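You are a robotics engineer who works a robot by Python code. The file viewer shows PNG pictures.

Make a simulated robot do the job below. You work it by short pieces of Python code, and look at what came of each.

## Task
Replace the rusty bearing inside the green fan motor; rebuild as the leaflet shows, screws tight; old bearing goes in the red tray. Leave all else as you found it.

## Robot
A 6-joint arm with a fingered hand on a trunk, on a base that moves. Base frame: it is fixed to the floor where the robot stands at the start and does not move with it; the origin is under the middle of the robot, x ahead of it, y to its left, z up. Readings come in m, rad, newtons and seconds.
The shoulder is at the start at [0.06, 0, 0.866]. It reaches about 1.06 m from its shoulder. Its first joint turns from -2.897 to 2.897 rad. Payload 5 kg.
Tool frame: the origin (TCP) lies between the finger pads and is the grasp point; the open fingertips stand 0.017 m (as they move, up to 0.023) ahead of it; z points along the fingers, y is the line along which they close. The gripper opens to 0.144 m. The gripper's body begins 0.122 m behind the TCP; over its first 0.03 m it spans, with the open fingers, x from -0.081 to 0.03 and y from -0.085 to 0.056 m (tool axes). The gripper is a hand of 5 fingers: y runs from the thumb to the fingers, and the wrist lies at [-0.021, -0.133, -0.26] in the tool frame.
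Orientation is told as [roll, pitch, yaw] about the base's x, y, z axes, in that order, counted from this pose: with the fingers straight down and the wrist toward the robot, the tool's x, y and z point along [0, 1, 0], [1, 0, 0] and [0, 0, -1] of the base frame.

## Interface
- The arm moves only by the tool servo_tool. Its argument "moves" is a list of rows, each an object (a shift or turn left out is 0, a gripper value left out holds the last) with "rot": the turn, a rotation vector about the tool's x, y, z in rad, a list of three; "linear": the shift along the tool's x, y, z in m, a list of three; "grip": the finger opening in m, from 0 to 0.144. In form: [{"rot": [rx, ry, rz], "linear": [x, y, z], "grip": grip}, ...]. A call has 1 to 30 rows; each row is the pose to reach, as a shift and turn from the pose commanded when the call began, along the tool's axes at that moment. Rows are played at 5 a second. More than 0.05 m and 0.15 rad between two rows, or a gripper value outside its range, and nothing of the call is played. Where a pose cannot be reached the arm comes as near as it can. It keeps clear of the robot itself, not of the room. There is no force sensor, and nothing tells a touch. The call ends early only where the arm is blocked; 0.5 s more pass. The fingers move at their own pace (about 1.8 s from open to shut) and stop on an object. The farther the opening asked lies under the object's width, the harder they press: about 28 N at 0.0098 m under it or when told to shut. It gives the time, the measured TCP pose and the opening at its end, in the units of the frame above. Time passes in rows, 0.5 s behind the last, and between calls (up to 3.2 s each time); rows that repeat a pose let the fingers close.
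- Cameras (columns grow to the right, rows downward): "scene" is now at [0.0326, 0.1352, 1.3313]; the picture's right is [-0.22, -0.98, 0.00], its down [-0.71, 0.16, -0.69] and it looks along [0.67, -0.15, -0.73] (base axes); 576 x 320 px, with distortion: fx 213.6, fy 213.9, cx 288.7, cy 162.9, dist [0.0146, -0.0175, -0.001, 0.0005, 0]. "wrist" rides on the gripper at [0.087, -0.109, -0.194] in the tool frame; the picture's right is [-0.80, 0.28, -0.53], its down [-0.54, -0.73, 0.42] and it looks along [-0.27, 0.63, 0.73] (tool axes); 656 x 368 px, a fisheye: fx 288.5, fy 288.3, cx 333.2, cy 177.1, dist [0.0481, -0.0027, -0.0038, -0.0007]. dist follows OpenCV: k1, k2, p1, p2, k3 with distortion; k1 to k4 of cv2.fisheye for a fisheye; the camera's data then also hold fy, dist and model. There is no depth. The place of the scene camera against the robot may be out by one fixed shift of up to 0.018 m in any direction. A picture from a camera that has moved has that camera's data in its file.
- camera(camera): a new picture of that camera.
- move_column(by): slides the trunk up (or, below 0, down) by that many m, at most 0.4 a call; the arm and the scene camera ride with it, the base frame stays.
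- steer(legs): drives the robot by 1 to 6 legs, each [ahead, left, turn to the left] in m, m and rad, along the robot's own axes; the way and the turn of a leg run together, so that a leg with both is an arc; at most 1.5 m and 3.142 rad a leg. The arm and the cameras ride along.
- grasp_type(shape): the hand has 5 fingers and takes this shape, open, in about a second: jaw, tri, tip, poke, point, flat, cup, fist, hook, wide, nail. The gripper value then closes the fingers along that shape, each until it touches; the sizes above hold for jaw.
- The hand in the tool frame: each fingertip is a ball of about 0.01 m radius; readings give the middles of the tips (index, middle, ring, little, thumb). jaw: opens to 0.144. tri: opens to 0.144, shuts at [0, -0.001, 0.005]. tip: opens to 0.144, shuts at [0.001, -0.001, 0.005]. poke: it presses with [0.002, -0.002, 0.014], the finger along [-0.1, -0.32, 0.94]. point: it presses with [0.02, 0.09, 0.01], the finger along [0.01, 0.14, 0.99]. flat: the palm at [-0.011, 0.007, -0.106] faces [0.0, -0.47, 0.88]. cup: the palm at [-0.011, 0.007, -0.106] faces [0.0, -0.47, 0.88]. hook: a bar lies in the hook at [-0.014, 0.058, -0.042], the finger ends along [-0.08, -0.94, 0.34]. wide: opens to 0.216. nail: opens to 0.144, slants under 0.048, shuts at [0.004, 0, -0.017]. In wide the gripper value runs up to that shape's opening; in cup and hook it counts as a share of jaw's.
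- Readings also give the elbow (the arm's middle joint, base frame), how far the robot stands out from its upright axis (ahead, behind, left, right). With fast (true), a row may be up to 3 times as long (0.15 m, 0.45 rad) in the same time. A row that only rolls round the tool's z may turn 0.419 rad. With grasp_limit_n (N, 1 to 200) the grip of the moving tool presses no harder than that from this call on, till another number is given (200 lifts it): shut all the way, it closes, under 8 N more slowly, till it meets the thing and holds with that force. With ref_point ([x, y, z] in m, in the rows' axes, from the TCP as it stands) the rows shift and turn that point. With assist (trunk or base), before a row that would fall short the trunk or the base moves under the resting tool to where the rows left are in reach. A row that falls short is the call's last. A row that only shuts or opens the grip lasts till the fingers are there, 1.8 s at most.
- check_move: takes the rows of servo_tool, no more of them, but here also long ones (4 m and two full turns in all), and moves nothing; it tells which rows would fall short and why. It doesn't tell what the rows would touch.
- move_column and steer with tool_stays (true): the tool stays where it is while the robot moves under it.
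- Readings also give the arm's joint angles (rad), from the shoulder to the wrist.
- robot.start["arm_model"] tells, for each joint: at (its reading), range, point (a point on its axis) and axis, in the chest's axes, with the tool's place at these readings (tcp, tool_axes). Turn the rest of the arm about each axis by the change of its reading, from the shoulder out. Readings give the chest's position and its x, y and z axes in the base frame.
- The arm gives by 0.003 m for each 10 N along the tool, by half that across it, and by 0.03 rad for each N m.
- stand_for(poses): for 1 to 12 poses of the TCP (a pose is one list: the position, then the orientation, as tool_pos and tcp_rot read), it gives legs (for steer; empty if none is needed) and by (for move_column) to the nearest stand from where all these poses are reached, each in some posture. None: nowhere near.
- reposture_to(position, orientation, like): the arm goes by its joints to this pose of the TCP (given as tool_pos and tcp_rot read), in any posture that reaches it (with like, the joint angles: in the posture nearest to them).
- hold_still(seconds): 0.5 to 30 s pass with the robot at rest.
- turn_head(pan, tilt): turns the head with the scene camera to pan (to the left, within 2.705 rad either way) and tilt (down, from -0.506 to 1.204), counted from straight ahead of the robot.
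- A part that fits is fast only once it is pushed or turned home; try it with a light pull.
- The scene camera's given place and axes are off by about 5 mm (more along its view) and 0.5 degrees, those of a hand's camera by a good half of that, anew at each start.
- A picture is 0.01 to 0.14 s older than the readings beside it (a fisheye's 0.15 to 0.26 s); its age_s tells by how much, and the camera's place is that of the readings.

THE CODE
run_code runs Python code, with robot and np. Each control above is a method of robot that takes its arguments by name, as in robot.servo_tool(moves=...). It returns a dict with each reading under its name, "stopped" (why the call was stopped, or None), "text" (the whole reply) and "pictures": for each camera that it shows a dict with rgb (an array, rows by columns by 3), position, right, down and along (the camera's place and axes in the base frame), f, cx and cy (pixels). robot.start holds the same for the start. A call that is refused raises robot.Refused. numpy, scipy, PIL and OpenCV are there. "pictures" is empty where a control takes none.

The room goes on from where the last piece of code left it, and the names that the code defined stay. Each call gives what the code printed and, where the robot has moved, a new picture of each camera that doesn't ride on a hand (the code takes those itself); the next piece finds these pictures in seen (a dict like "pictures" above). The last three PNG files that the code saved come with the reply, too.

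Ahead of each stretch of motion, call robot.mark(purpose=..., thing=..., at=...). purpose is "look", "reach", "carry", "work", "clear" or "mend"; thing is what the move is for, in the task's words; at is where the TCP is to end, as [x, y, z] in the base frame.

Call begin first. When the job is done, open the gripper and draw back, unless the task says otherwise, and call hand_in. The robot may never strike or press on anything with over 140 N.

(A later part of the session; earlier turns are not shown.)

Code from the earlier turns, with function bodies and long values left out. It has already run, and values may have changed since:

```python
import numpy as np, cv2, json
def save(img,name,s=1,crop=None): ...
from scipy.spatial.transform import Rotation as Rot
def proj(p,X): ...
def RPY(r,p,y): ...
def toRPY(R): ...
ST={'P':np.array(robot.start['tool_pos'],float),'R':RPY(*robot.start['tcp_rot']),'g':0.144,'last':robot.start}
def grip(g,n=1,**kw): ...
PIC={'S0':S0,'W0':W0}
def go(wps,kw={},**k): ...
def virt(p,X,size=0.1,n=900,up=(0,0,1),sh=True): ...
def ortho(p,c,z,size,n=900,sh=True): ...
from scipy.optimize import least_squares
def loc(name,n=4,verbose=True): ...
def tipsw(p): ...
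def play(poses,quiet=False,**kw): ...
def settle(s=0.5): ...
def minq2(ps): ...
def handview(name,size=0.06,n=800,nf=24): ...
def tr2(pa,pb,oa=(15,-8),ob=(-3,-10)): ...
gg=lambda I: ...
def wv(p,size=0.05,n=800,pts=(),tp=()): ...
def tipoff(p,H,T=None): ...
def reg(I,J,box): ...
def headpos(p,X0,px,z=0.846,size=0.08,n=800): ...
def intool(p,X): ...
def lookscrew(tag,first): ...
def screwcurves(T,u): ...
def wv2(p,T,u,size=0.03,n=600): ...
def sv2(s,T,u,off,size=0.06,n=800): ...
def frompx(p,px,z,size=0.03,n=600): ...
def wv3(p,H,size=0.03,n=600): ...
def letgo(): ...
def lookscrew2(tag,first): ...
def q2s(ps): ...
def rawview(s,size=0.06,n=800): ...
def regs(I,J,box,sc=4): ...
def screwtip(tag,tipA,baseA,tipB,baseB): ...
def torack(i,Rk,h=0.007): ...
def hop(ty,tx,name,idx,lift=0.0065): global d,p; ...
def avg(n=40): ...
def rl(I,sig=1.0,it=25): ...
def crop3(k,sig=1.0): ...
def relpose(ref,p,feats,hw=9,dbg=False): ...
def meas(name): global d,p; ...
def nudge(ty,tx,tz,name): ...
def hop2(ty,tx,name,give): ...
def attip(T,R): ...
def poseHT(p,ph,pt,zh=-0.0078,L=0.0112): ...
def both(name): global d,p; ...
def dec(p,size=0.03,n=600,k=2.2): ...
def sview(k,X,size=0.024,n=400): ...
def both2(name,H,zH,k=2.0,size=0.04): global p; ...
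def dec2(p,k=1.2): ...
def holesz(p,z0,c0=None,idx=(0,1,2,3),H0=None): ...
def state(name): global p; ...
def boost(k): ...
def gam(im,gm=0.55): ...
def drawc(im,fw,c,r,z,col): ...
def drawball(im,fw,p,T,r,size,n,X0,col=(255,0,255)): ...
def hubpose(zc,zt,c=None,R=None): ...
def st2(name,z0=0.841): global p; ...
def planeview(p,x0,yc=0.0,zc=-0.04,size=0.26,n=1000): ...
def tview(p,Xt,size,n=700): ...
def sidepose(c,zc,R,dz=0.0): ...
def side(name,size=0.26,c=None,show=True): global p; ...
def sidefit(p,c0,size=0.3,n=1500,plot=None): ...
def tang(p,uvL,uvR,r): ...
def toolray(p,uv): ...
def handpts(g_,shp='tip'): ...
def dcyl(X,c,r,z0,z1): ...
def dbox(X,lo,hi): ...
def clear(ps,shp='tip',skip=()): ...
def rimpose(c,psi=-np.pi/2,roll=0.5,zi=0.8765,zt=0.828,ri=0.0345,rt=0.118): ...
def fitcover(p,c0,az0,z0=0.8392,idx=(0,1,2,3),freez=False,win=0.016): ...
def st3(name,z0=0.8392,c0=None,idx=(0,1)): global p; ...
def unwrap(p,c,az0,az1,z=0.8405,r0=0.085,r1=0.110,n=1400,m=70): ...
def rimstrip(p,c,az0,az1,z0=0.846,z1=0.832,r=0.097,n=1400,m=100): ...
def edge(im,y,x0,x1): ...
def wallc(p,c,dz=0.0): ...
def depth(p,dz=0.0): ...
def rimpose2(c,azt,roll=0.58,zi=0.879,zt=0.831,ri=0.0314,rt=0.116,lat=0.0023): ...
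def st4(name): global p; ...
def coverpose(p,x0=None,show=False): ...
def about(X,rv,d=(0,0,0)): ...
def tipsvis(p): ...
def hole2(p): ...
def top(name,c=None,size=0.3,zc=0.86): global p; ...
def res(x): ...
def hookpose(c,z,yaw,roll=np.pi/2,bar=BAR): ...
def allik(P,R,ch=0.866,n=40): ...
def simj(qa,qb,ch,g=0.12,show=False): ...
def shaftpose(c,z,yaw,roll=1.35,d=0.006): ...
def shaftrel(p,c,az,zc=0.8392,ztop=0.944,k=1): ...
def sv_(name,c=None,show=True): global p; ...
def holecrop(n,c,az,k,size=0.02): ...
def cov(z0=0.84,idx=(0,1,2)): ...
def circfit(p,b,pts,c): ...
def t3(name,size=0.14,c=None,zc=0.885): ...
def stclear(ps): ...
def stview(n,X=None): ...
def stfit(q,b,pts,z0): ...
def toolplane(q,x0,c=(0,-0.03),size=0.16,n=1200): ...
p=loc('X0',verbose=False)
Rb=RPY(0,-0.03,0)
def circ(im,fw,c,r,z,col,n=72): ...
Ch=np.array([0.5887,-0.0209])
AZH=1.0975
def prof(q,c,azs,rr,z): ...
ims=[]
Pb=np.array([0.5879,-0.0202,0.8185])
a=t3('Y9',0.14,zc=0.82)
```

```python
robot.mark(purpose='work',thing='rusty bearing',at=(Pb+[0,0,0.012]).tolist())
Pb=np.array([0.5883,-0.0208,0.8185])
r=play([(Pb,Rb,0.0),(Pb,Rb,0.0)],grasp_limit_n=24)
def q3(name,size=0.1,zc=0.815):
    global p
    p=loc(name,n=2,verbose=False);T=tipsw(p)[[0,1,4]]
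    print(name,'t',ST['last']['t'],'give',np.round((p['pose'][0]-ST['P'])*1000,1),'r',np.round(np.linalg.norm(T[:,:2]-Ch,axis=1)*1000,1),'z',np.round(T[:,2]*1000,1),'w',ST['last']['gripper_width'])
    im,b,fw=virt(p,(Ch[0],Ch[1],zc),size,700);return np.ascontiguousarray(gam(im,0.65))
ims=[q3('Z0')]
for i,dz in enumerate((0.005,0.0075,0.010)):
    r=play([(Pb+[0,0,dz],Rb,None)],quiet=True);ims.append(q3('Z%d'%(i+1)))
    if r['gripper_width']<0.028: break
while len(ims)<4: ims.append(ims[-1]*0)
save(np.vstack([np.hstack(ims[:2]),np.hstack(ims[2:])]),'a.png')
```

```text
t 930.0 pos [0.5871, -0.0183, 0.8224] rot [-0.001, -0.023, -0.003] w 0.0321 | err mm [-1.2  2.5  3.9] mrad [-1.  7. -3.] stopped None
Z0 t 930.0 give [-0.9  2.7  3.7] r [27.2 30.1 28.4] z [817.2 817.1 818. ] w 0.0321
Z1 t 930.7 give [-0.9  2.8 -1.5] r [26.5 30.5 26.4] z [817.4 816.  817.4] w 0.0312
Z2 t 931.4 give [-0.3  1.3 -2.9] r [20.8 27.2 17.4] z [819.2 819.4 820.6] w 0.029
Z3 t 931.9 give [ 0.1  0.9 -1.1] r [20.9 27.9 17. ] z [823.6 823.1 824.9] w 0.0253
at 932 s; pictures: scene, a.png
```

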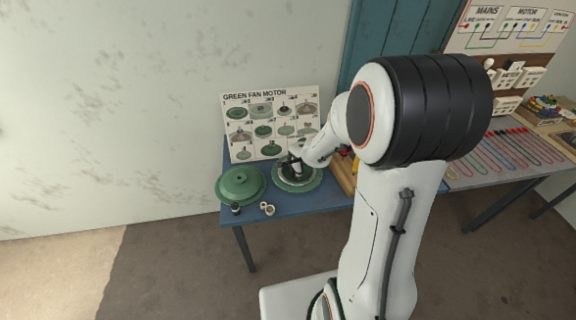

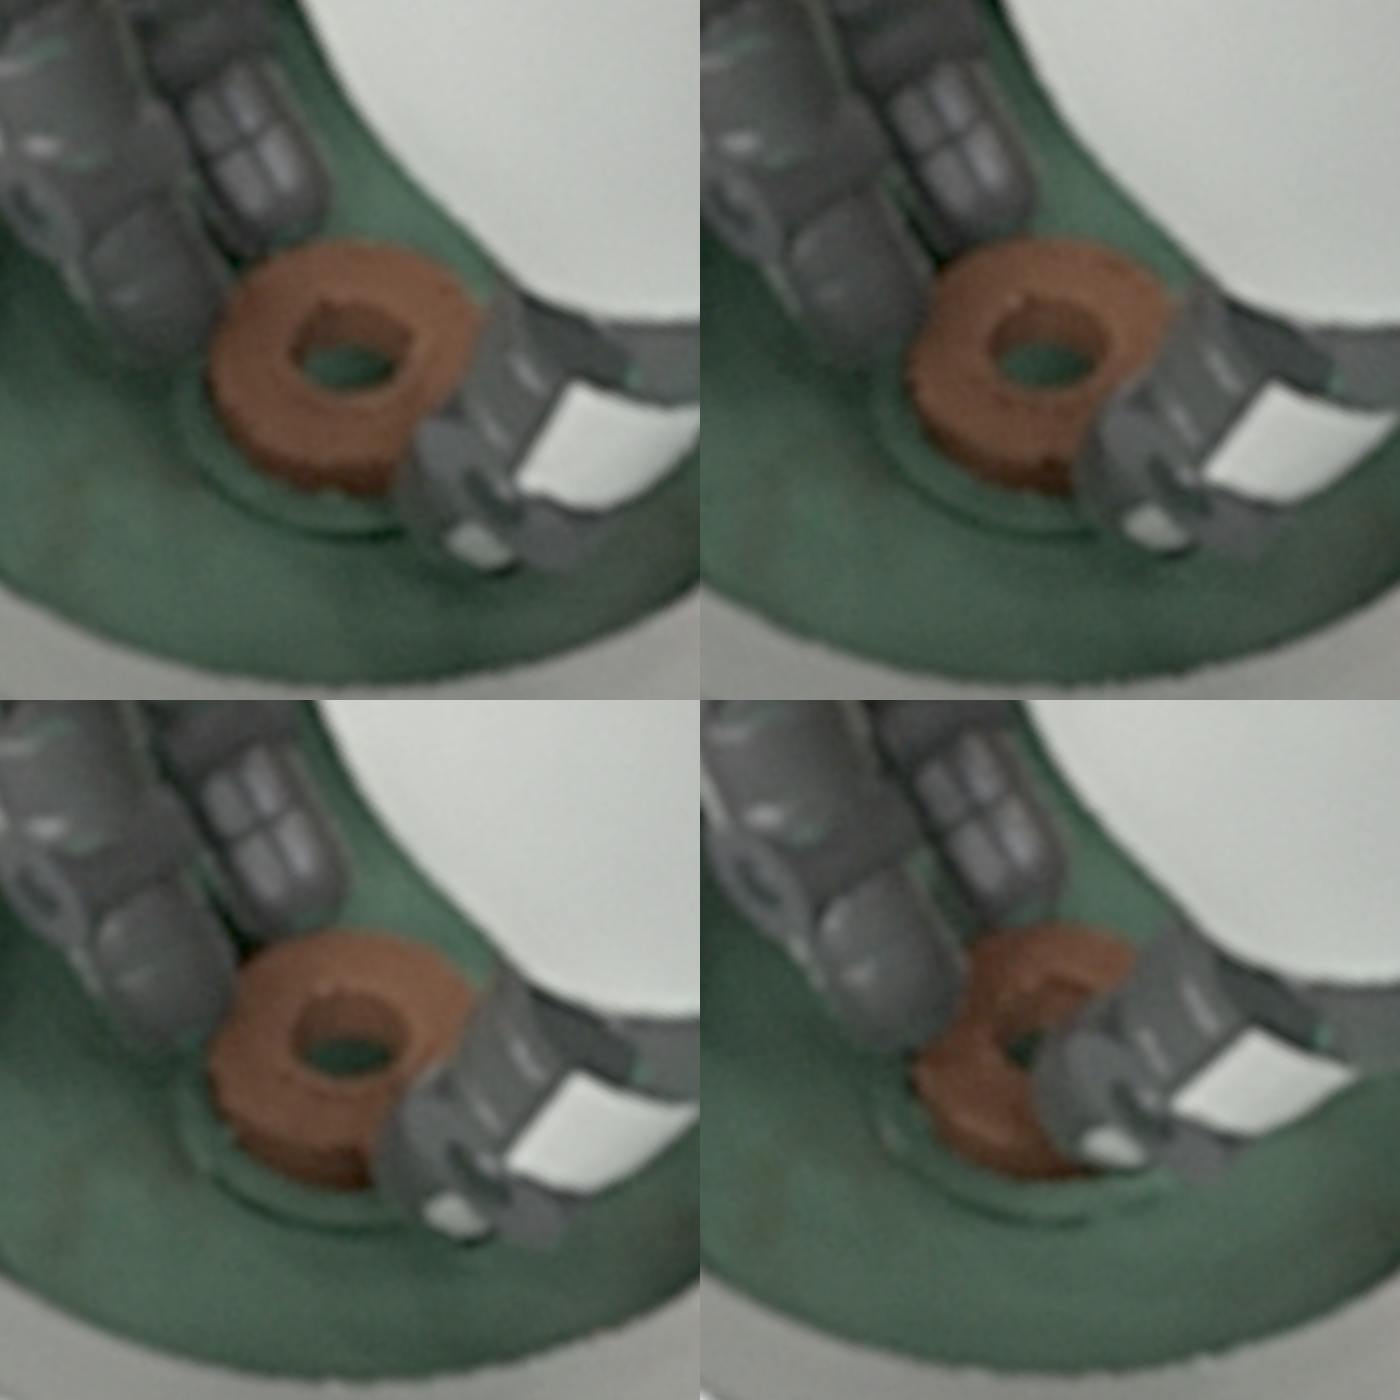

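```python
def bore(q,z=0.8155):
    im,b=ortho(q,Ch,z,0.07,500);im=np.ascontiguousarray(gam(im,0.6))
    for r_ in (0.0085,0.02): cv2.circle(im,(250,250),int(r_/0.07*500),(255,255,0),1)
    return im
settle();p=loc('Z4',verbose=False)
ims=[]
for n in ['Y9','Z0','Z1','Z2','Z3','Z4']:
    q=PIC[n];print(n,fitcover(q,Ch,AZH,0.8352,[0,1],False,0.006),np.round(q['d']*1000,1),np.round(q['tips'][[0,1,4]]*1000,1).tolist());ims.append(bore(q))
save(np.vstack([np.hstack(ims[:3]),np.hstack(ims[3:])]),'a.png')
```

```text
Y9 (array([ 0.5888, -0.0209,  1.0997,  0.8352]), array([-0.1,  0.3,  0. , -0.2,  0. ])) [ 0.8  0.2 -0.   1.1 -0.1 -0.4] [[12.2, 28.8, 4.9], [-12.2, 28.9, 5.6], [-0.9, -30.0, 4.1]]
Z0 (array([ 0.5887, -0.0208,  1.0986,  0.8352]), array([-0.1,  0.4,  0. , -0.2,  0. ])) [ 0.2 -0.  -0.2  0.2  0.4 -1.6] [[12.7, 23.5, 5.5], [-11.9, 29.9, 5.7], [-1.7, -27.2, 3.5]]
Z1 (array([ 0.5888, -0.0208,  1.0992,  0.8352]), array([-0.1,  0.4,  0. , -0.2,  0. ])) [ 0.6  0.6 -0.8 -2.2  2.2  1.5] [[13.0, 22.4, 5.2], [-13.2, 29.9, 6.7], [-1.2, -25.1, 3.9]]
Z2 (array([ 0.5894, -0.0218,  1.0973,  0.8352]), array([-0.1,  0.3,  0. , -0.2,  0. ])) [-0.7  0.8 -4.7 -2.6  5.3  4.2] [[11.9, 16.6, 4.4], [-13.4, 25.0, 4.3], [-1.0, -16.8, 2.0]]
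Z3 (array([ 0.5901, -0.0222,  1.0967,  0.8352]), array([-0.1,  0.2,  0. , -0.1,  0. ])) [-0.2  0.6 -0.5 -0.9  1.8  0.3] [[11.9, 16.6, 4.4], [-13.1, 25.3, 5.1], [-1.0, -16.8, 2.0]]
Z4 (array([ 0.5901, -0.0221,  1.097 ,  0.8352]), array([-0.1,  0.2,  0. , -0.1,  0. ])) [-0.2  0.6 -0.4 -0.9  2.8  1.4] [[11.9, 16.6, 4.4], [-13.1, 25.3, 5.1], [-1.0, -16.8, 2.0]]
at 932 s; pictures: scene, a.png
```

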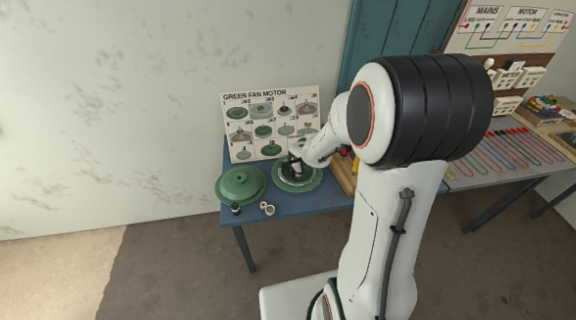

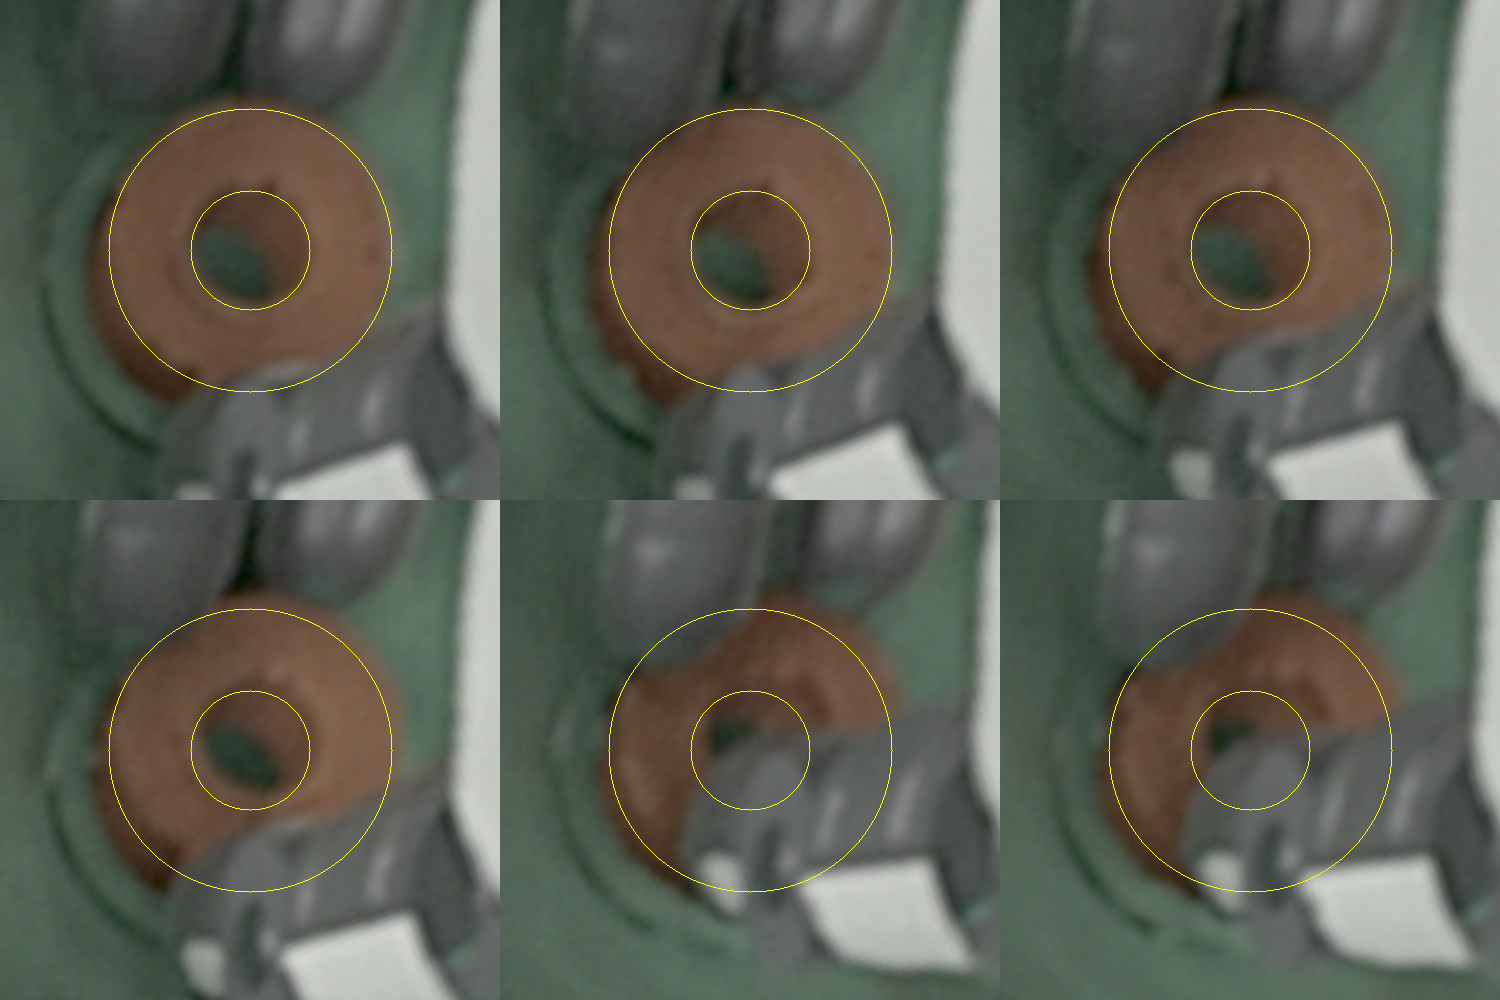

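```python
Ch=np.array([0.5901,-0.0221]);Cc_=Ch.copy()
Rb=RPY(0,-0.04,0)
Pb=np.array([0.5890,-0.0221,0.8160])
robot.mark(purpose='mend',thing='rusty bearing',at=Pb.tolist())
r=play([(np.r_[Pb[:2],0.8290],Rb,0.0335)]*2,grasp_limit_n=200)
settle();a=q3('Z5');print(np.round(p['tips'][[0,1,4]]*1000,1).tolist())
T=tipsw(p)[[0,1,4],:2];s_=least_squares(lambda x:np.linalg.norm(T-x[:2],axis=1)-x[2],[*Ch,0.028]);print(s_.x,(s_.x[:2]-Ch)*1000,fitcover(p,Ch,AZH,0.8352,[0,1],False,0.006))
save(a,'a.png')
```

```text
t 933.2 pos [0.5873, -0.0217, 0.8285] rot [0.003, -0.036, -0.001] w 0.0334 | err mm [-1.7  0.4 -0.5] mrad [ 3.  4. -1.] stopped None
Z5 t 933.7 give [-0.4 -0.8 -0.1] r [28.4 28.9 29.3] z [824.3 823.9 823.8] w 0.0352
[[11.8, 27.5, 5.6], [-12.4, 27.1, 6.0], [0.2, -27.9, 4.1]]
[ 0.5898 -0.0227  0.0289] [-0.3114 -0.6469] (array([ 0.5906, -0.0226,  1.0962,  0.8352]), array([-0.1,  0.3,  0. , -0.2,  0. ]))
at 934 s; pictures: scene, a.png
```

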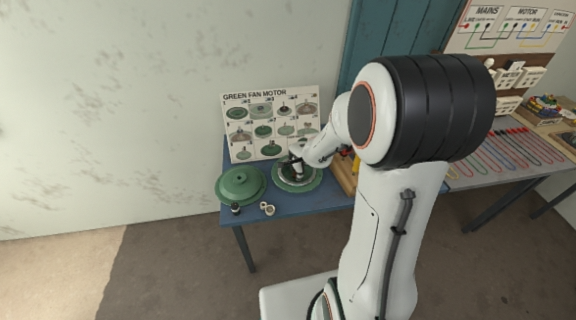

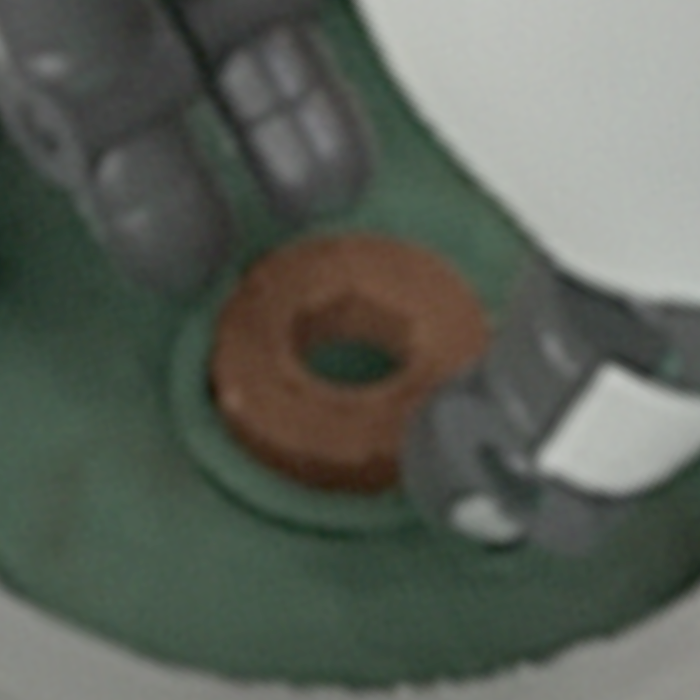

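```python
Ch=np.array([0.5906,-0.0226]);Cc_=Ch.copy()
Pb=np.array([0.5897,-0.0222,0.8155])
r=go([(Pb,Rb,None,0.005)])
settle();a=q3('Z6');print(np.round(p['tips'][[0,1,4]]*1000,1).tolist())
T=tipsw(p)[[0,1,4],:2];s_=least_squares(lambda x:np.linalg.norm(T-x[:2],axis=1)-x[2],[*Ch,0.028]);print(s_.x,(s_.x[:2]-Ch)*1000,fitcover(p,Ch,AZH,0.8352,[0,1],False,0.006))
save(a,'a.png')
```

```text
t 935.1 pos [0.5904, -0.0214, 0.8225] rot [0.0, -0.043, -0.004] w 0.0345 | err mm [0.7 0.8 7. ] mrad [-0. -3. -4.] stopped None
Z6 t 935.6 give [0.9 0.8 6.8] r [28.1 28.7 28.5] z [818.9 819.  817.2] w 0.0349
[[11.3, 25.0, 4.4], [-13.4, 25.9, 4.3], [-1.3, -28.7, 3.9]]
[ 0.5906 -0.0233  0.0285] [-0.0498 -0.7417] (array([ 0.5909, -0.0226,  1.0989,  0.8352]), array([-0.1,  0.3,  0. , -0.2,  0. ]))
at 936 s; pictures: scene, a.png
```

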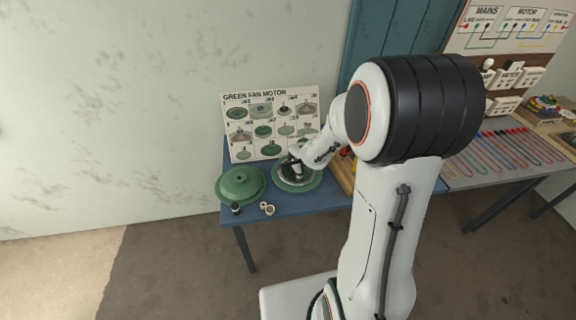

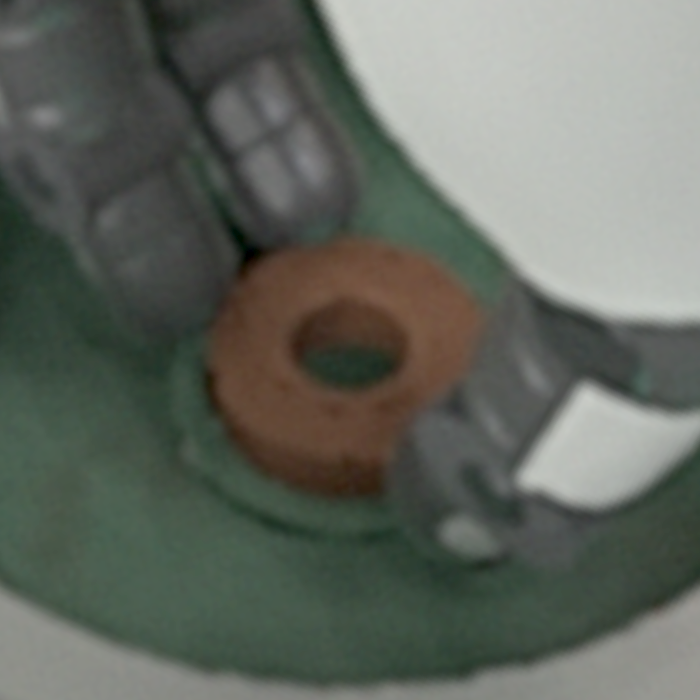

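```python
Pb=np.array([0.5899,-0.0222,0.8155])
robot.mark(purpose='work',thing='rusty bearing',at=[0.5899,-0.0222,0.834])
r=play([(Pb,Rb,0.0),(Pb+[0,0,0.002],Rb,0.0),(Pb+[0,0,0.008],Rb,0.0),(Pb+[0,0,0.014],Rb,0.0),(Pb+[0,0,0.0185],Rb,0.0)],grasp_limit_n=200)
settle();a=q3('Z7');print(np.round(p['tips'][[0,1,4]]*1000,1).tolist(),fitcover(p,Ch,AZH,0.8352,[0,1],False,0.006))
save(a,'a.png')
```

```text
t 937.3 pos [0.5888, -0.0234, 0.8345] rot [-0.001, -0.039, -0.002] w 0.0288 | err mm [-1.1 -1.2  0.5] mrad [-1.  1. -2.] stopped None
Z7 t 938.0 give [-0.1 -0.6 -0.7] r [18.5 17.5 15.6] z [828.4 828.7 829. ] w 0.0102
[[12.0, 14.9, 5.5], [-12.2, 13.0, 5.1], [0.1, -14.9, 3.7]] (array([ 0.5904, -0.0225,  1.0934,  0.8352]), array([-0.1,  0.3,  0. , -0.2,  0. ]))
at 938 s; pictures: scene, a.png
```

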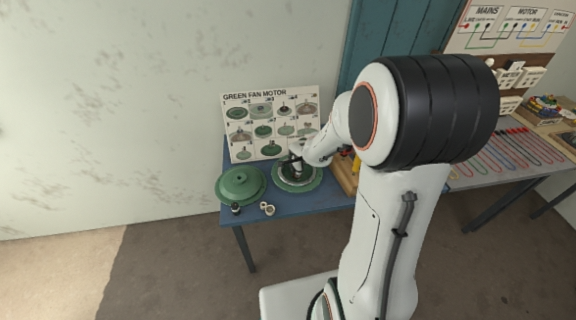

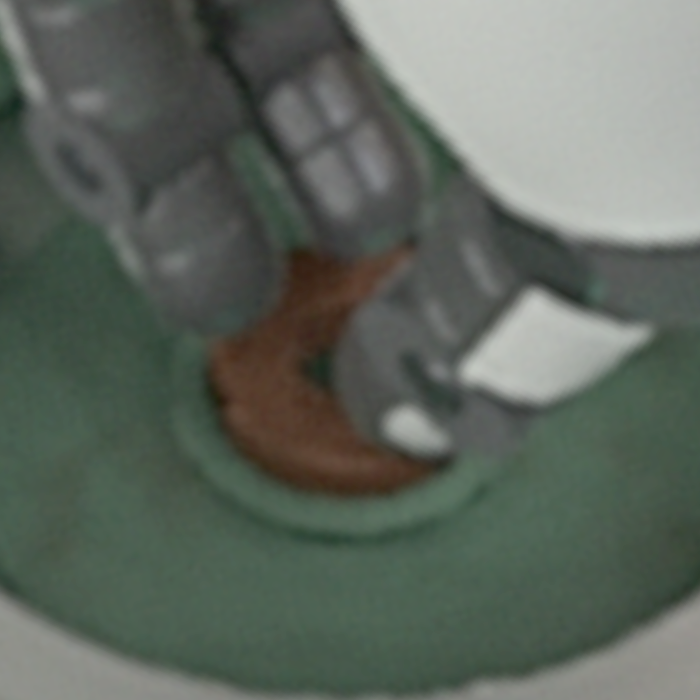

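```python
r=grip(0.02,1) if False else None
ims=[]
for n in ['V5','Z6']:
    try:
        o=toolplane(PIC[n]);print(type(o))
    except Exception as e: print(e)
```

```text
toolplane() missing 1 required positional argument: 'x0'
toolplane() missing 1 required positional argument: 'x0'
at 938 s; pictures: none, as the robot has not moved
```

```python
def tp(n,x0=0.0):
    q=PIC[n];im=toolplane(q,x0,(0,-0.02),0.16,1000)
    for t in q['tips'][[0,4]]:
        cv2.circle(im,(int(t[1]/0.16*1000+500),int((t[2]+0.02)/0.16*1000+500)),4,(255,255,255),-1)
    return im
save(tp('V7'),'a.png');save(tp('Z5'),'b.png');save(tp('X1'),'c.png')
```

```text
at 938 s; pictures: a.png, b.png, c.png
```

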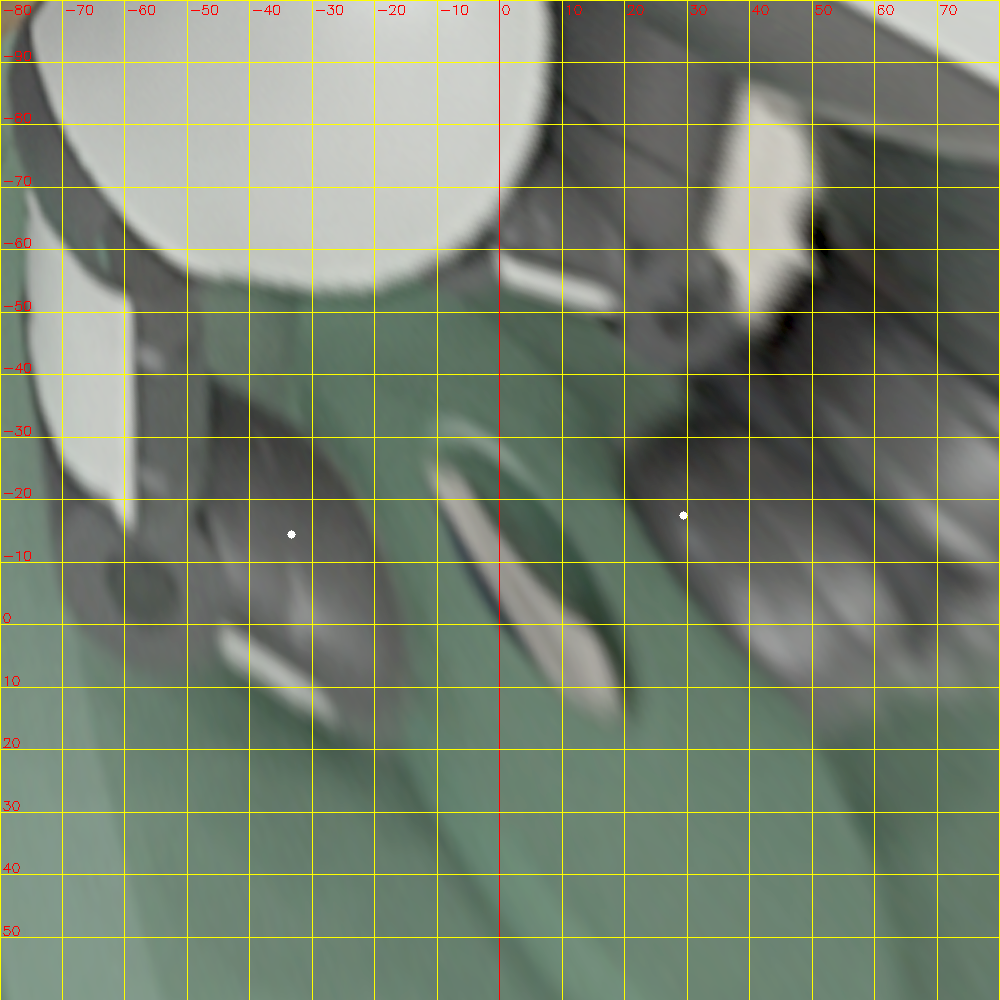

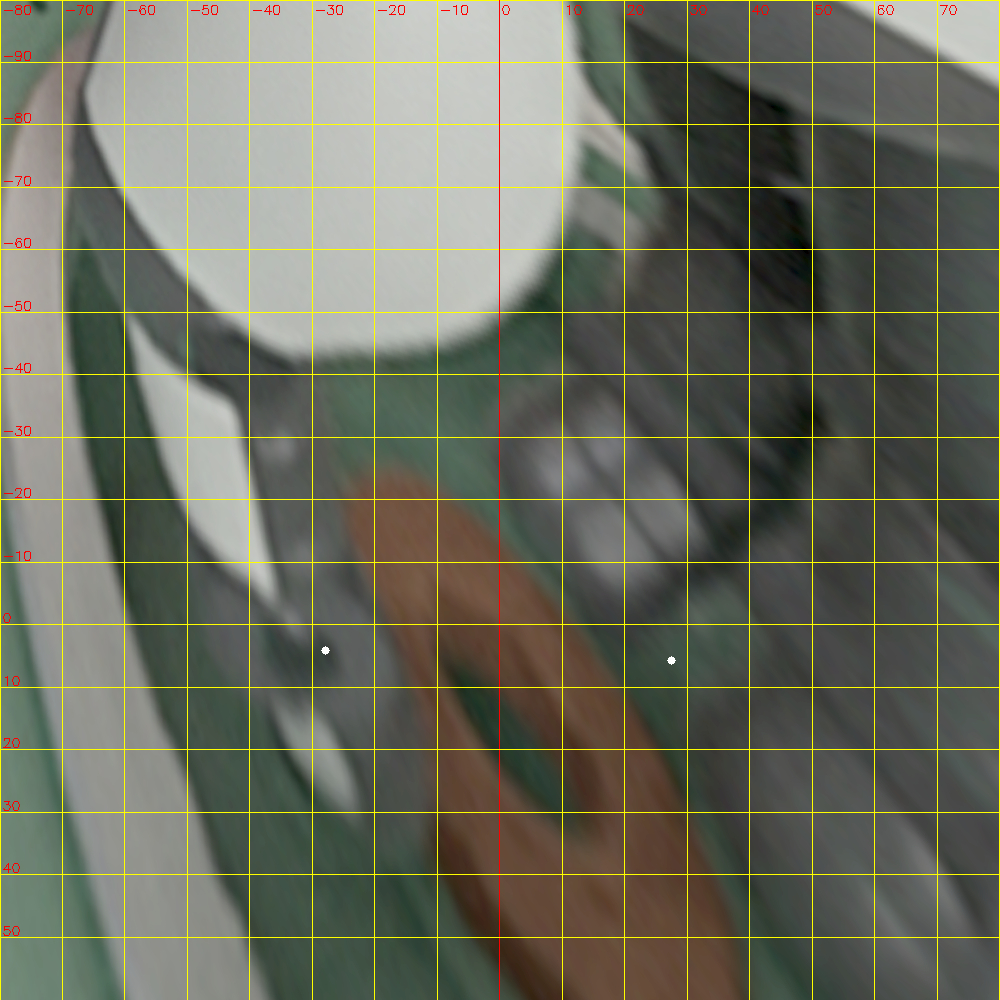

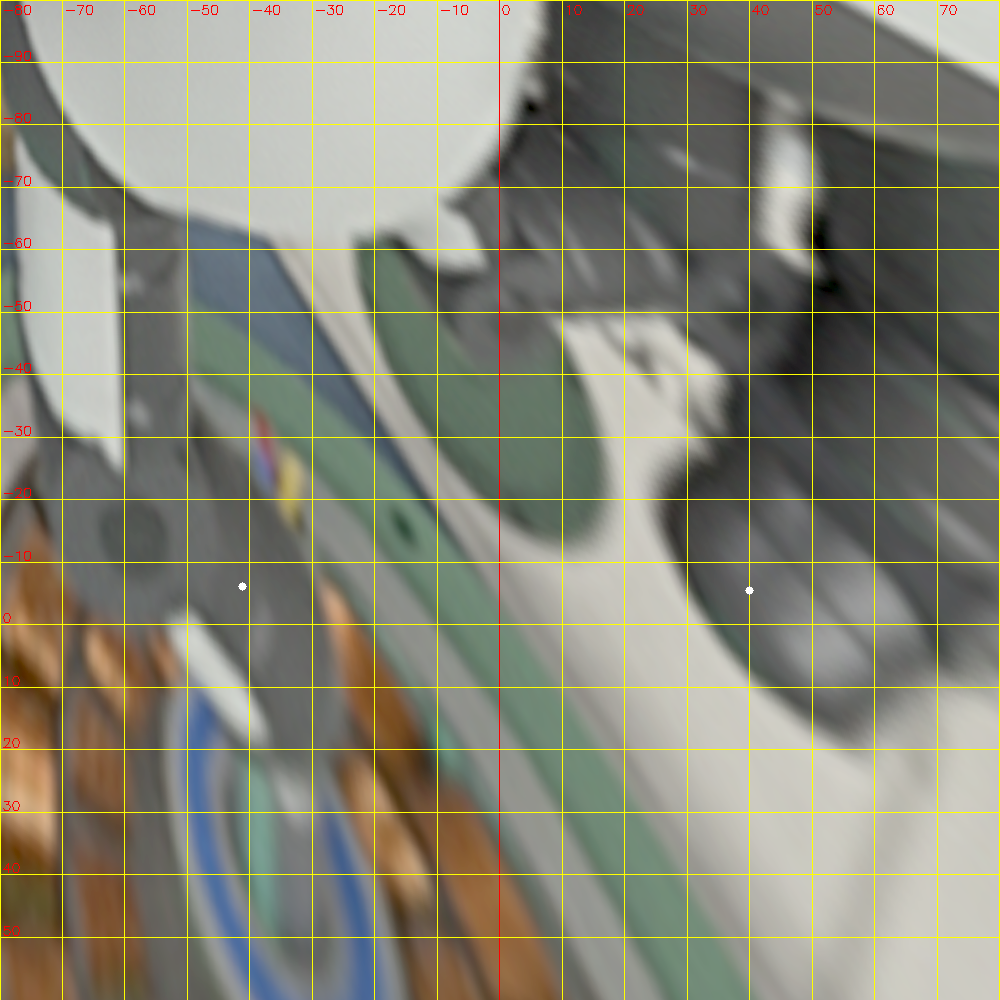

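```python
names=list(PIC.keys());i0=names.index('U4')
for n in names[i0-62:i0]:
    q=PIC[n]
    if 'pose' in q and 'cmd' in q: print(n,np.round(q['pose'][0]*1000,1),np.round(toRPY(q['pose'][1]),2),'give',np.round((q['pose'][0]-q['cmd'][0])*1000,1),np.round(q['tips'][[0,1,4]]*1000,1).tolist())
```

```text
K18b [587.4  -9.7 878.4] [-1.28 -0.02  0.21] give [1.3 5.  6.8] [[1.2, 22.6, 2.9], [-12.6, -4.6, -82.5], [0.0, -23.5, 2.5]]
K19_0 [587.3 -12.3 877.1] [-1.28 -0.02  0.21] give [1.2 2.3 3.4] [[1.3, 23.2, 5.3], [-12.0, -5.3, -75.2], [-0.9, -24.6, 3.1]]
K20 [593.2 -39.1 875.9] [-1.28 -0.02  0.21] give [0.9 0.7 3. ] [[0.0, 40.0, 4.7], [-11.6, -6.4, -69.9], [-1.9, -41.2, 3.9]]
K21_0 [593.3 -42.  876.8] [-1.28 -0.02  0.2 ] give [0.4 0.3 4.3] [[-0.4, 32.5, 6.0], [-11.6, -6.2, -78.7], [-2.1, -34.7, 3.6]]
K21_1 [593.2 -42.  876.8] [-1.28 -0.02  0.2 ] give [0.4 0.3 4.3] [[-0.4, 32.5, 6.0], [-12.0, -3.2, -82.2], [-2.1, -34.7, 3.6]]
K21_2 [593.2 -42.  876.7] [-1.28 -0.02  0.2 ] give [0.4 0.3 4.3] [[-0.4, 32.5, 6.0], [-12.0, -3.2, -82.2], [-2.1, -34.7, 3.6]]
K21_3 [593.2 -42.  876.7] [-1.28 -0.02  0.2 ] give [0.4 0.3 4.3] [[-0.4, 32.5, 6.0], [-12.0, -3.2, -82.2], [-2.1, -34.7, 3.6]]
K22 [593.2 -41.2 878.5] [-1.28 -0.02  0.2 ] give [0.3 1.1 3.1] [[0.1, 29.1, 4.6], [-12.0, -3.2, -82.2], [-1.2, -31.7, 4.1]]
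K22b [593.1 -41.2 878.5] [-1.28 -0.02  0.2 ] give [0.3 1.1 3.1] [[0.1, 29.1, 4.6], [-12.0, -3.2, -82.2], [-1.2, -31.7, 4.1]]
K23 [593.  -41.1 878.4] [-1.28 -0.02  0.2 ] give [0.2 1.2 3. ] [[0.1, 29.1, 4.6], [-12.0, -3.2, -82.2], [-1.2, -31.7, 4.1]]
K24 [593.1 -41.6 880.7] [-1.28 -0.02  0.21] give [0.2 0.7 3.3] [[0.6, 28.2, 6.0], [-12.0, -3.2, -82.2], [-1.4, -31.0, 4.1]]
K25 [592.9 -41.7 879.2] [-1.28 -0.02  0.21] give [0.  0.6 3.8] [[-1.1, 27.8, 6.4], [-12.0, -3.2, -82.2], [-2.1, -29.4, 3.9]]
K26 [593.3 -40.3 880. ] [-1.28 -0.02  0.21] give [0.5 2.  4.5] [[0.1, 28.7, 6.1], [-12.0, -3.2, -82.2], [-3.0, -29.5, 4.5]]
K26b [593.  -40.2 880.2] [-1.28 -0.02  0.21] give [0.2 2.1 4.7] [[0.1, 28.7, 6.1], [-12.0, -3.2, -82.2], [-1.7, -30.1, 3.9]]
K27 [593.  -40.7 891.7] [-1.29 -0.03  0.21] give [ 0.2  1.6 12.2] [[1.6, 11.6, 2.9], [-11.9, -3.0, -82.4], [-1.3, -16.1, 1.5]]
K27b [592.8 -40.4 891.6] [-1.29 -0.03  0.21] give [-0.1  2.  12.2] [[1.7, 11.3, 3.2], [-11.2, -5.8, -73.4], [-2.5, -16.7, 4.1]]
K28 [586.1   3.7 904.1] [ 0.59 -0.33 -1.37] give [1.  1.9 1. ] [[1.2, 77.7, 5.5], [-12.7, -5.2, -66.9], [0.2, -82.7, 2.6]]
K29 [582.    4.9 857.8] [ 0.58 -0.32 -1.37] give [0.  1.7 0.8] [[0.4, 79.9, 4.8], [-12.7, -5.2, -66.9], [0.2, -82.7, 2.6]]
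K30 [581.8   4.3 858.9] [ 0.58 -0.32 -1.38] give [-0.1  1.1  1.9] [[-0.3, 78.0, 4.9], [-11.9, -3.8, -80.1], [-0.4, -76.4, 5.3]]
K30b [581.7   4.2 859. ] [ 0.58 -0.32 -1.38] give [-0.2  1.   1.9] [[-0.3, 78.0, 4.9], [-11.9, -3.8, -80.1], [-0.4, -76.4, 5.3]]
K31 [582.5   4.  860.3] [ 0.58 -0.3  -1.38] give [-0.4  0.1  1.5] [[-0.9, 76.5, 4.7], [-12.5, -4.2, -81.0], [-0.1, -76.2, 4.8]]
K32 [582.3   3.9 860.6] [ 0.58 -0.3  -1.38] give [-0.5 -0.   1.7] [[0.1, 76.4, 5.2], [-12.0, -2.5, -82.8], [0.8, -74.7, 5.2]]
K33 [582.3   3.8 861.1] [ 0.58 -0.29 -1.38] give [-0.5 -0.1  2.3] [[-1.4, 74.4, 5.1], [-12.0, -2.5, -82.8], [0.8, -74.7, 5.2]]
K34 [582.2   3.6 862.6] [ 0.58 -0.29 -1.38] give [-0.6 -0.3  1.3] [[-1.1, 74.3, 4.8], [-12.0, -2.5, -82.8], [0.8, -74.7, 5.2]]
K35_0 [582.1   3.2 863. ] [ 0.59 -0.29 -1.39] give [-0.8 -0.5  3.3] [[-2.4, 73.9, 4.8], [-12.0, -2.5, -82.8], [1.5, -74.1, 5.3]]
K35_1 [581.9   3.2 862.7] [ 0.59 -0.3  -1.39] give [-1.  -0.3  4.8] [[-2.4, 73.9, 4.8], [-12.0, -2.5, -82.8], [1.5, -74.1, 5.3]]
K35_2 [581.9   3.4 862.2] [ 0.59 -0.31 -1.38] give [-1.1  0.1  6. ] [[-2.4, 73.9, 4.8], [-12.0, -2.5, -82.8], [3.0, -74.0, 5.2]]
K36 [586.9   5.3 863.5] [ 0.58 -0.3  -1.49] give [-0.9  0.8  4. ] [[-0.8, 74.6, 5.2], [-12.0, -2.5, -82.8], [-1.4, -74.3, 4.9]]
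K37_0 [587.9   5.4 864. ] [ 0.58 -0.29 -1.49] give [0.1 0.6 2.1] [[-0.7, 75.7, 5.2], [-11.4, -3.7, -78.4], [-0.3, -75.3, 5.2]]
K37_1 [587.8   5.5 865.6] [ 0.58 -0.27 -1.5 ] give [0.1 0.5 2.3] [[0.4, 75.4, 4.9], [-11.4, -3.7, -78.4], [-0.2, -74.4, 4.8]]
K37_2 [587.8   6.  866.5] [ 0.58 -0.25 -1.5 ] give [0.1 0.6 1.8] [[0.4, 75.4, 4.9], [-11.4, -3.7, -78.4], [0.0, -73.2, 6.1]]
K37_3 [587.8   6.3 868. ] [ 0.58 -0.23 -1.5 ] give [0.2 0.6 1.9] [[0.4, 75.4, 4.9], [-11.4, -3.7, -78.4], [0.0, -73.2, 6.1]]
K37_4 [587.7   5.7 869.3] [ 0.58 -0.22 -1.5 ] give [ 0.1 -0.2  1.8] [[0.4, 75.4, 4.9], [-11.4, -3.7, -78.4], [0.0, -73.2, 6.1]]
K38_0 [587.7   4.6 869.7] [ 0.58 -0.22 -1.5 ] give [-0.1  0.7  2.2] [[0.0, 74.1, 4.7], [-11.4, -3.7, -78.4], [0.0, -73.2, 6.1]]
K38_1 [587.6   3.2 870. ] [ 0.58 -0.22 -1.5 ] give [-0.4  1.3  2.5] [[-0.1, 72.0, 5.6], [-11.4, -3.7, -78.4], [0.0, -73.2, 6.1]]
K38_2 [588.3   1.2 869.8] [ 0.58 -0.22 -1.49] give [0.1 1.3 2.3] [[-0.7, 70.6, 6.7], [-11.4, -3.7, -78.4], [0.0, -73.2, 6.1]]
K39_0 [589.5  -2.9 868.7] [ 0.58 -0.21 -1.49] give [1.  2.2 1.1] [[-0.2, 67.4, 6.1], [-11.4, -3.7, -78.4], [0.4, -73.8, 5.2]]
K39_1 [589.5  -8.  869.6] [ 0.58 -0.21 -1.49] give [0.5 2.  1.1] [[0.1, 66.7, 5.9], [-12.0, -4.3, -75.0], [-0.1, -72.2, 3.9]]
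K39_2 [590.7 -11.4 869.3] [ 0.58 -0.21 -1.49] give [1.3 3.6 0.8] [[0.7, 70.5, 6.2], [-12.0, -5.3, -67.1], [0.0, -75.1, 4.1]]
K39_3 [591.3 -13.2 869.4] [ 0.58 -0.21 -1.49] give [1.6 4.8 0.9] [[0.7, 70.5, 6.2], [-12.0, -5.3, -67.1], [0.2, -76.0, 3.6]]
K40_0 [590.1 -15.3 873.6] [ 0.58 -0.21 -1.49] give [0.5 2.7 3.1] [[0.7, 70.5, 6.2], [-12.0, -5.3, -67.1], [1.2, -60.6, 5.8]]
K40_1 [591.2 -16.1 873.7] [ 0.58 -0.22 -1.49] give [1.5 1.9 1.2] [[0.7, 70.5, 6.2], [-12.0, -5.3, -67.1], [0.1, -72.1, 4.6]]
K40_2 [590.3 -16.3 876.3] [ 0.58 -0.21 -1.49] give [0.7 1.7 1.8] [[0.7, 70.5, 6.2], [-12.0, -5.3, -67.1], [-0.8, -71.5, 4.4]]
K40_3 [591.1 -16.6 877.7] [ 0.58 -0.22 -1.49] give [1.4 1.4 1.2] [[0.7, 70.5, 6.2], [-12.0, -5.3, -67.1], [-0.8, -71.5, 4.4]]
K41 [596.1 -44.1 881.9] [-1.28 -0.02  0.21] give [1.6 0.7 2.2] [[-0.1, 40.9, 6.3], [-11.7, -6.5, -67.3], [-0.4, -42.6, 3.7]]
K42 [595.  -43.5 879. ] [-1.28 -0.01  0.21] give [1.2 1.3 2. ] [[0.8, 40.2, 4.5], [-12.7, -5.0, -66.9], [-0.9, -41.6, 4.3]]
K43 [594.5 -43.5 880.3] [-1.28 -0.02  0.21] give [0.8 1.3 3.4] [[0.1, 27.4, 5.8], [-12.0, -3.2, -83.5], [-2.2, -32.1, 4.2]]
K44 [594.4 -43.7 880.3] [-1.28 -0.02  0.21] give [0.7 1.1 3.4] [[0.1, 27.4, 5.8], [-12.0, -3.2, -83.5], [-1.5, -31.6, 3.9]]
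S40 [595.9 -42.2 888.8] [-1.28 -0.03  0.21] give [ 2.2  2.6 10.4] [[0.7, 14.8, 4.0], [-12.2, -3.2, -84.1], [-2.5, -15.0, 0.4]]
S41 [596.3 -46.2 896.5] [-1.28 -0.03  0.21] give [ 1.5 -1.4  5. ] [[6.3, -11.9, -4.8], [-12.5, -3.2, -84.1], [-7.0, 3.7, -4.6]]
S42 [596.5 -40.7 898.8] [-1.28 -0.01  0.2 ] give [1.7 4.1 4.3] [[0.0, 40.1, 5.7], [-12.5, -3.0, -62.3], [-0.1, -40.5, 4.5]]
T1 [ 584.3  -11.8 1001.2] [-0.  -0.   0.1] give [0.3 0.2 1.2] [[0.1, 32.4, 5.7], [-11.7, -5.5, -68.0], [0.1, -34.5, 4.2]]
T2 [584.  -11.5 919.4] [ 0.01 -0.    0.1 ] give [1.5 0.8 0.4] [[-0.4, 21.3, 5.4], [-13.1, -5.5, -67.2], [0.8, -24.4, 4.6]]
T3 [584.2 -11.8 919. ] [ 0.01 -0.    0.1 ] give [1.7 0.5 0. ] [[1.9, 10.7, 5.6], [-11.9, -3.7, -81.2], [0.0, -15.6, 4.0]]
T4 [584.3  -9.2 928.5] [ 0.   -0.01  0.1 ] give [1.8 3.1 3.5] [[3.5, 1.2, 2.0], [-12.0, -3.7, -82.9], [-3.9, -7.8, 0.6]]
T5 [ 610.1  -39.4 1031.8] [ 0.  -0.   0.1] give [0.1 0.6 1.8] [[12.3, 76.8, 5.3], [-12.2, 73.7, 5.6], [-0.8, -82.9, 2.0]]
T6 [ 767.6 -291.8  878.7] [ 0.12  0.03 -0.1 ] give [1.2 1.8 1.2] [[11.4, 72.1, 5.3], [-11.8, 72.8, 5.6], [0.0, -74.0, 5.0]]
T7 [ 767.9 -292.2  823.3] [ 0.12  0.03 -0.1 ] give [ 1.7  2.3 -1.5] [[12.7, 51.9, 6.3], [-11.9, 53.8, 5.5], [0.6, -59.4, 4.9]]
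T8 [ 768.  -291.9  827.4] [ 0.12  0.04 -0.1 ] give [1.8 2.6 0.6] [[12.7, 51.9, 6.3], [-12.3, 54.8, 4.9], [1.6, -57.5, 5.1]]
U1 [ 647.4   17.7 1099.5] [ 1.57 -0.   -1.5 ] give [ 0.9  0.3 -0.5] [[11.8, 47.0, -22.3], [-15.8, 52.9, -14.3], [69.8, 68.7, -58.7]]
U2 [ 647.4   17.7 1099.5] [ 1.57 -0.   -1.5 ] give [ 0.9  0.3 -0.5] [[11.1, 2.9, -63.2], [-14.4, 0.7, -58.1], [55.3, 75.0, -62.2]]
U3 [ 647.4   17.7 1099.5] [ 1.57 -0.   -1.5 ] give [ 0.9  0.3 -0.5] [[11.2, 3.1, -76.8], [-14.9, 0.1, -73.9], [55.3, 75.0, -62.2]]
at 938 s; pictures: none, as the robot has not moved
```

```python
q=PIC['Z5']
im,b=ortho(q,(0.5987,0.2139),0.846,0.09,900);im=np.ascontiguousarray(gam(im,0.8))
for r_ in (0.022,0.025): cv2.circle(im,(450,450),int(r_*1e4),(255,255,0),1)
save(im,'a.png')
ims=[]
for n in ['V3','V4','V5','V6']:
    q=PIC[n];im,b,fw=virt(q,q['pose'][0]+[0,0,0.012],0.13,700);im=np.ascontiguousarray(gam(im,0.7))
    for T in tipsw(q)[[0,4]]:
        u=fw(T)[0];cv2.circle(im,(int(u[0]),int(u[1])),3,(255,255,255),-1)
    ims.append(im)
save(np.vstack([np.hstack(ims[:2]),np.hstack(ims[2:])]),'b.png')
```

```text
at 938 s; pictures: a.png, b.png
```

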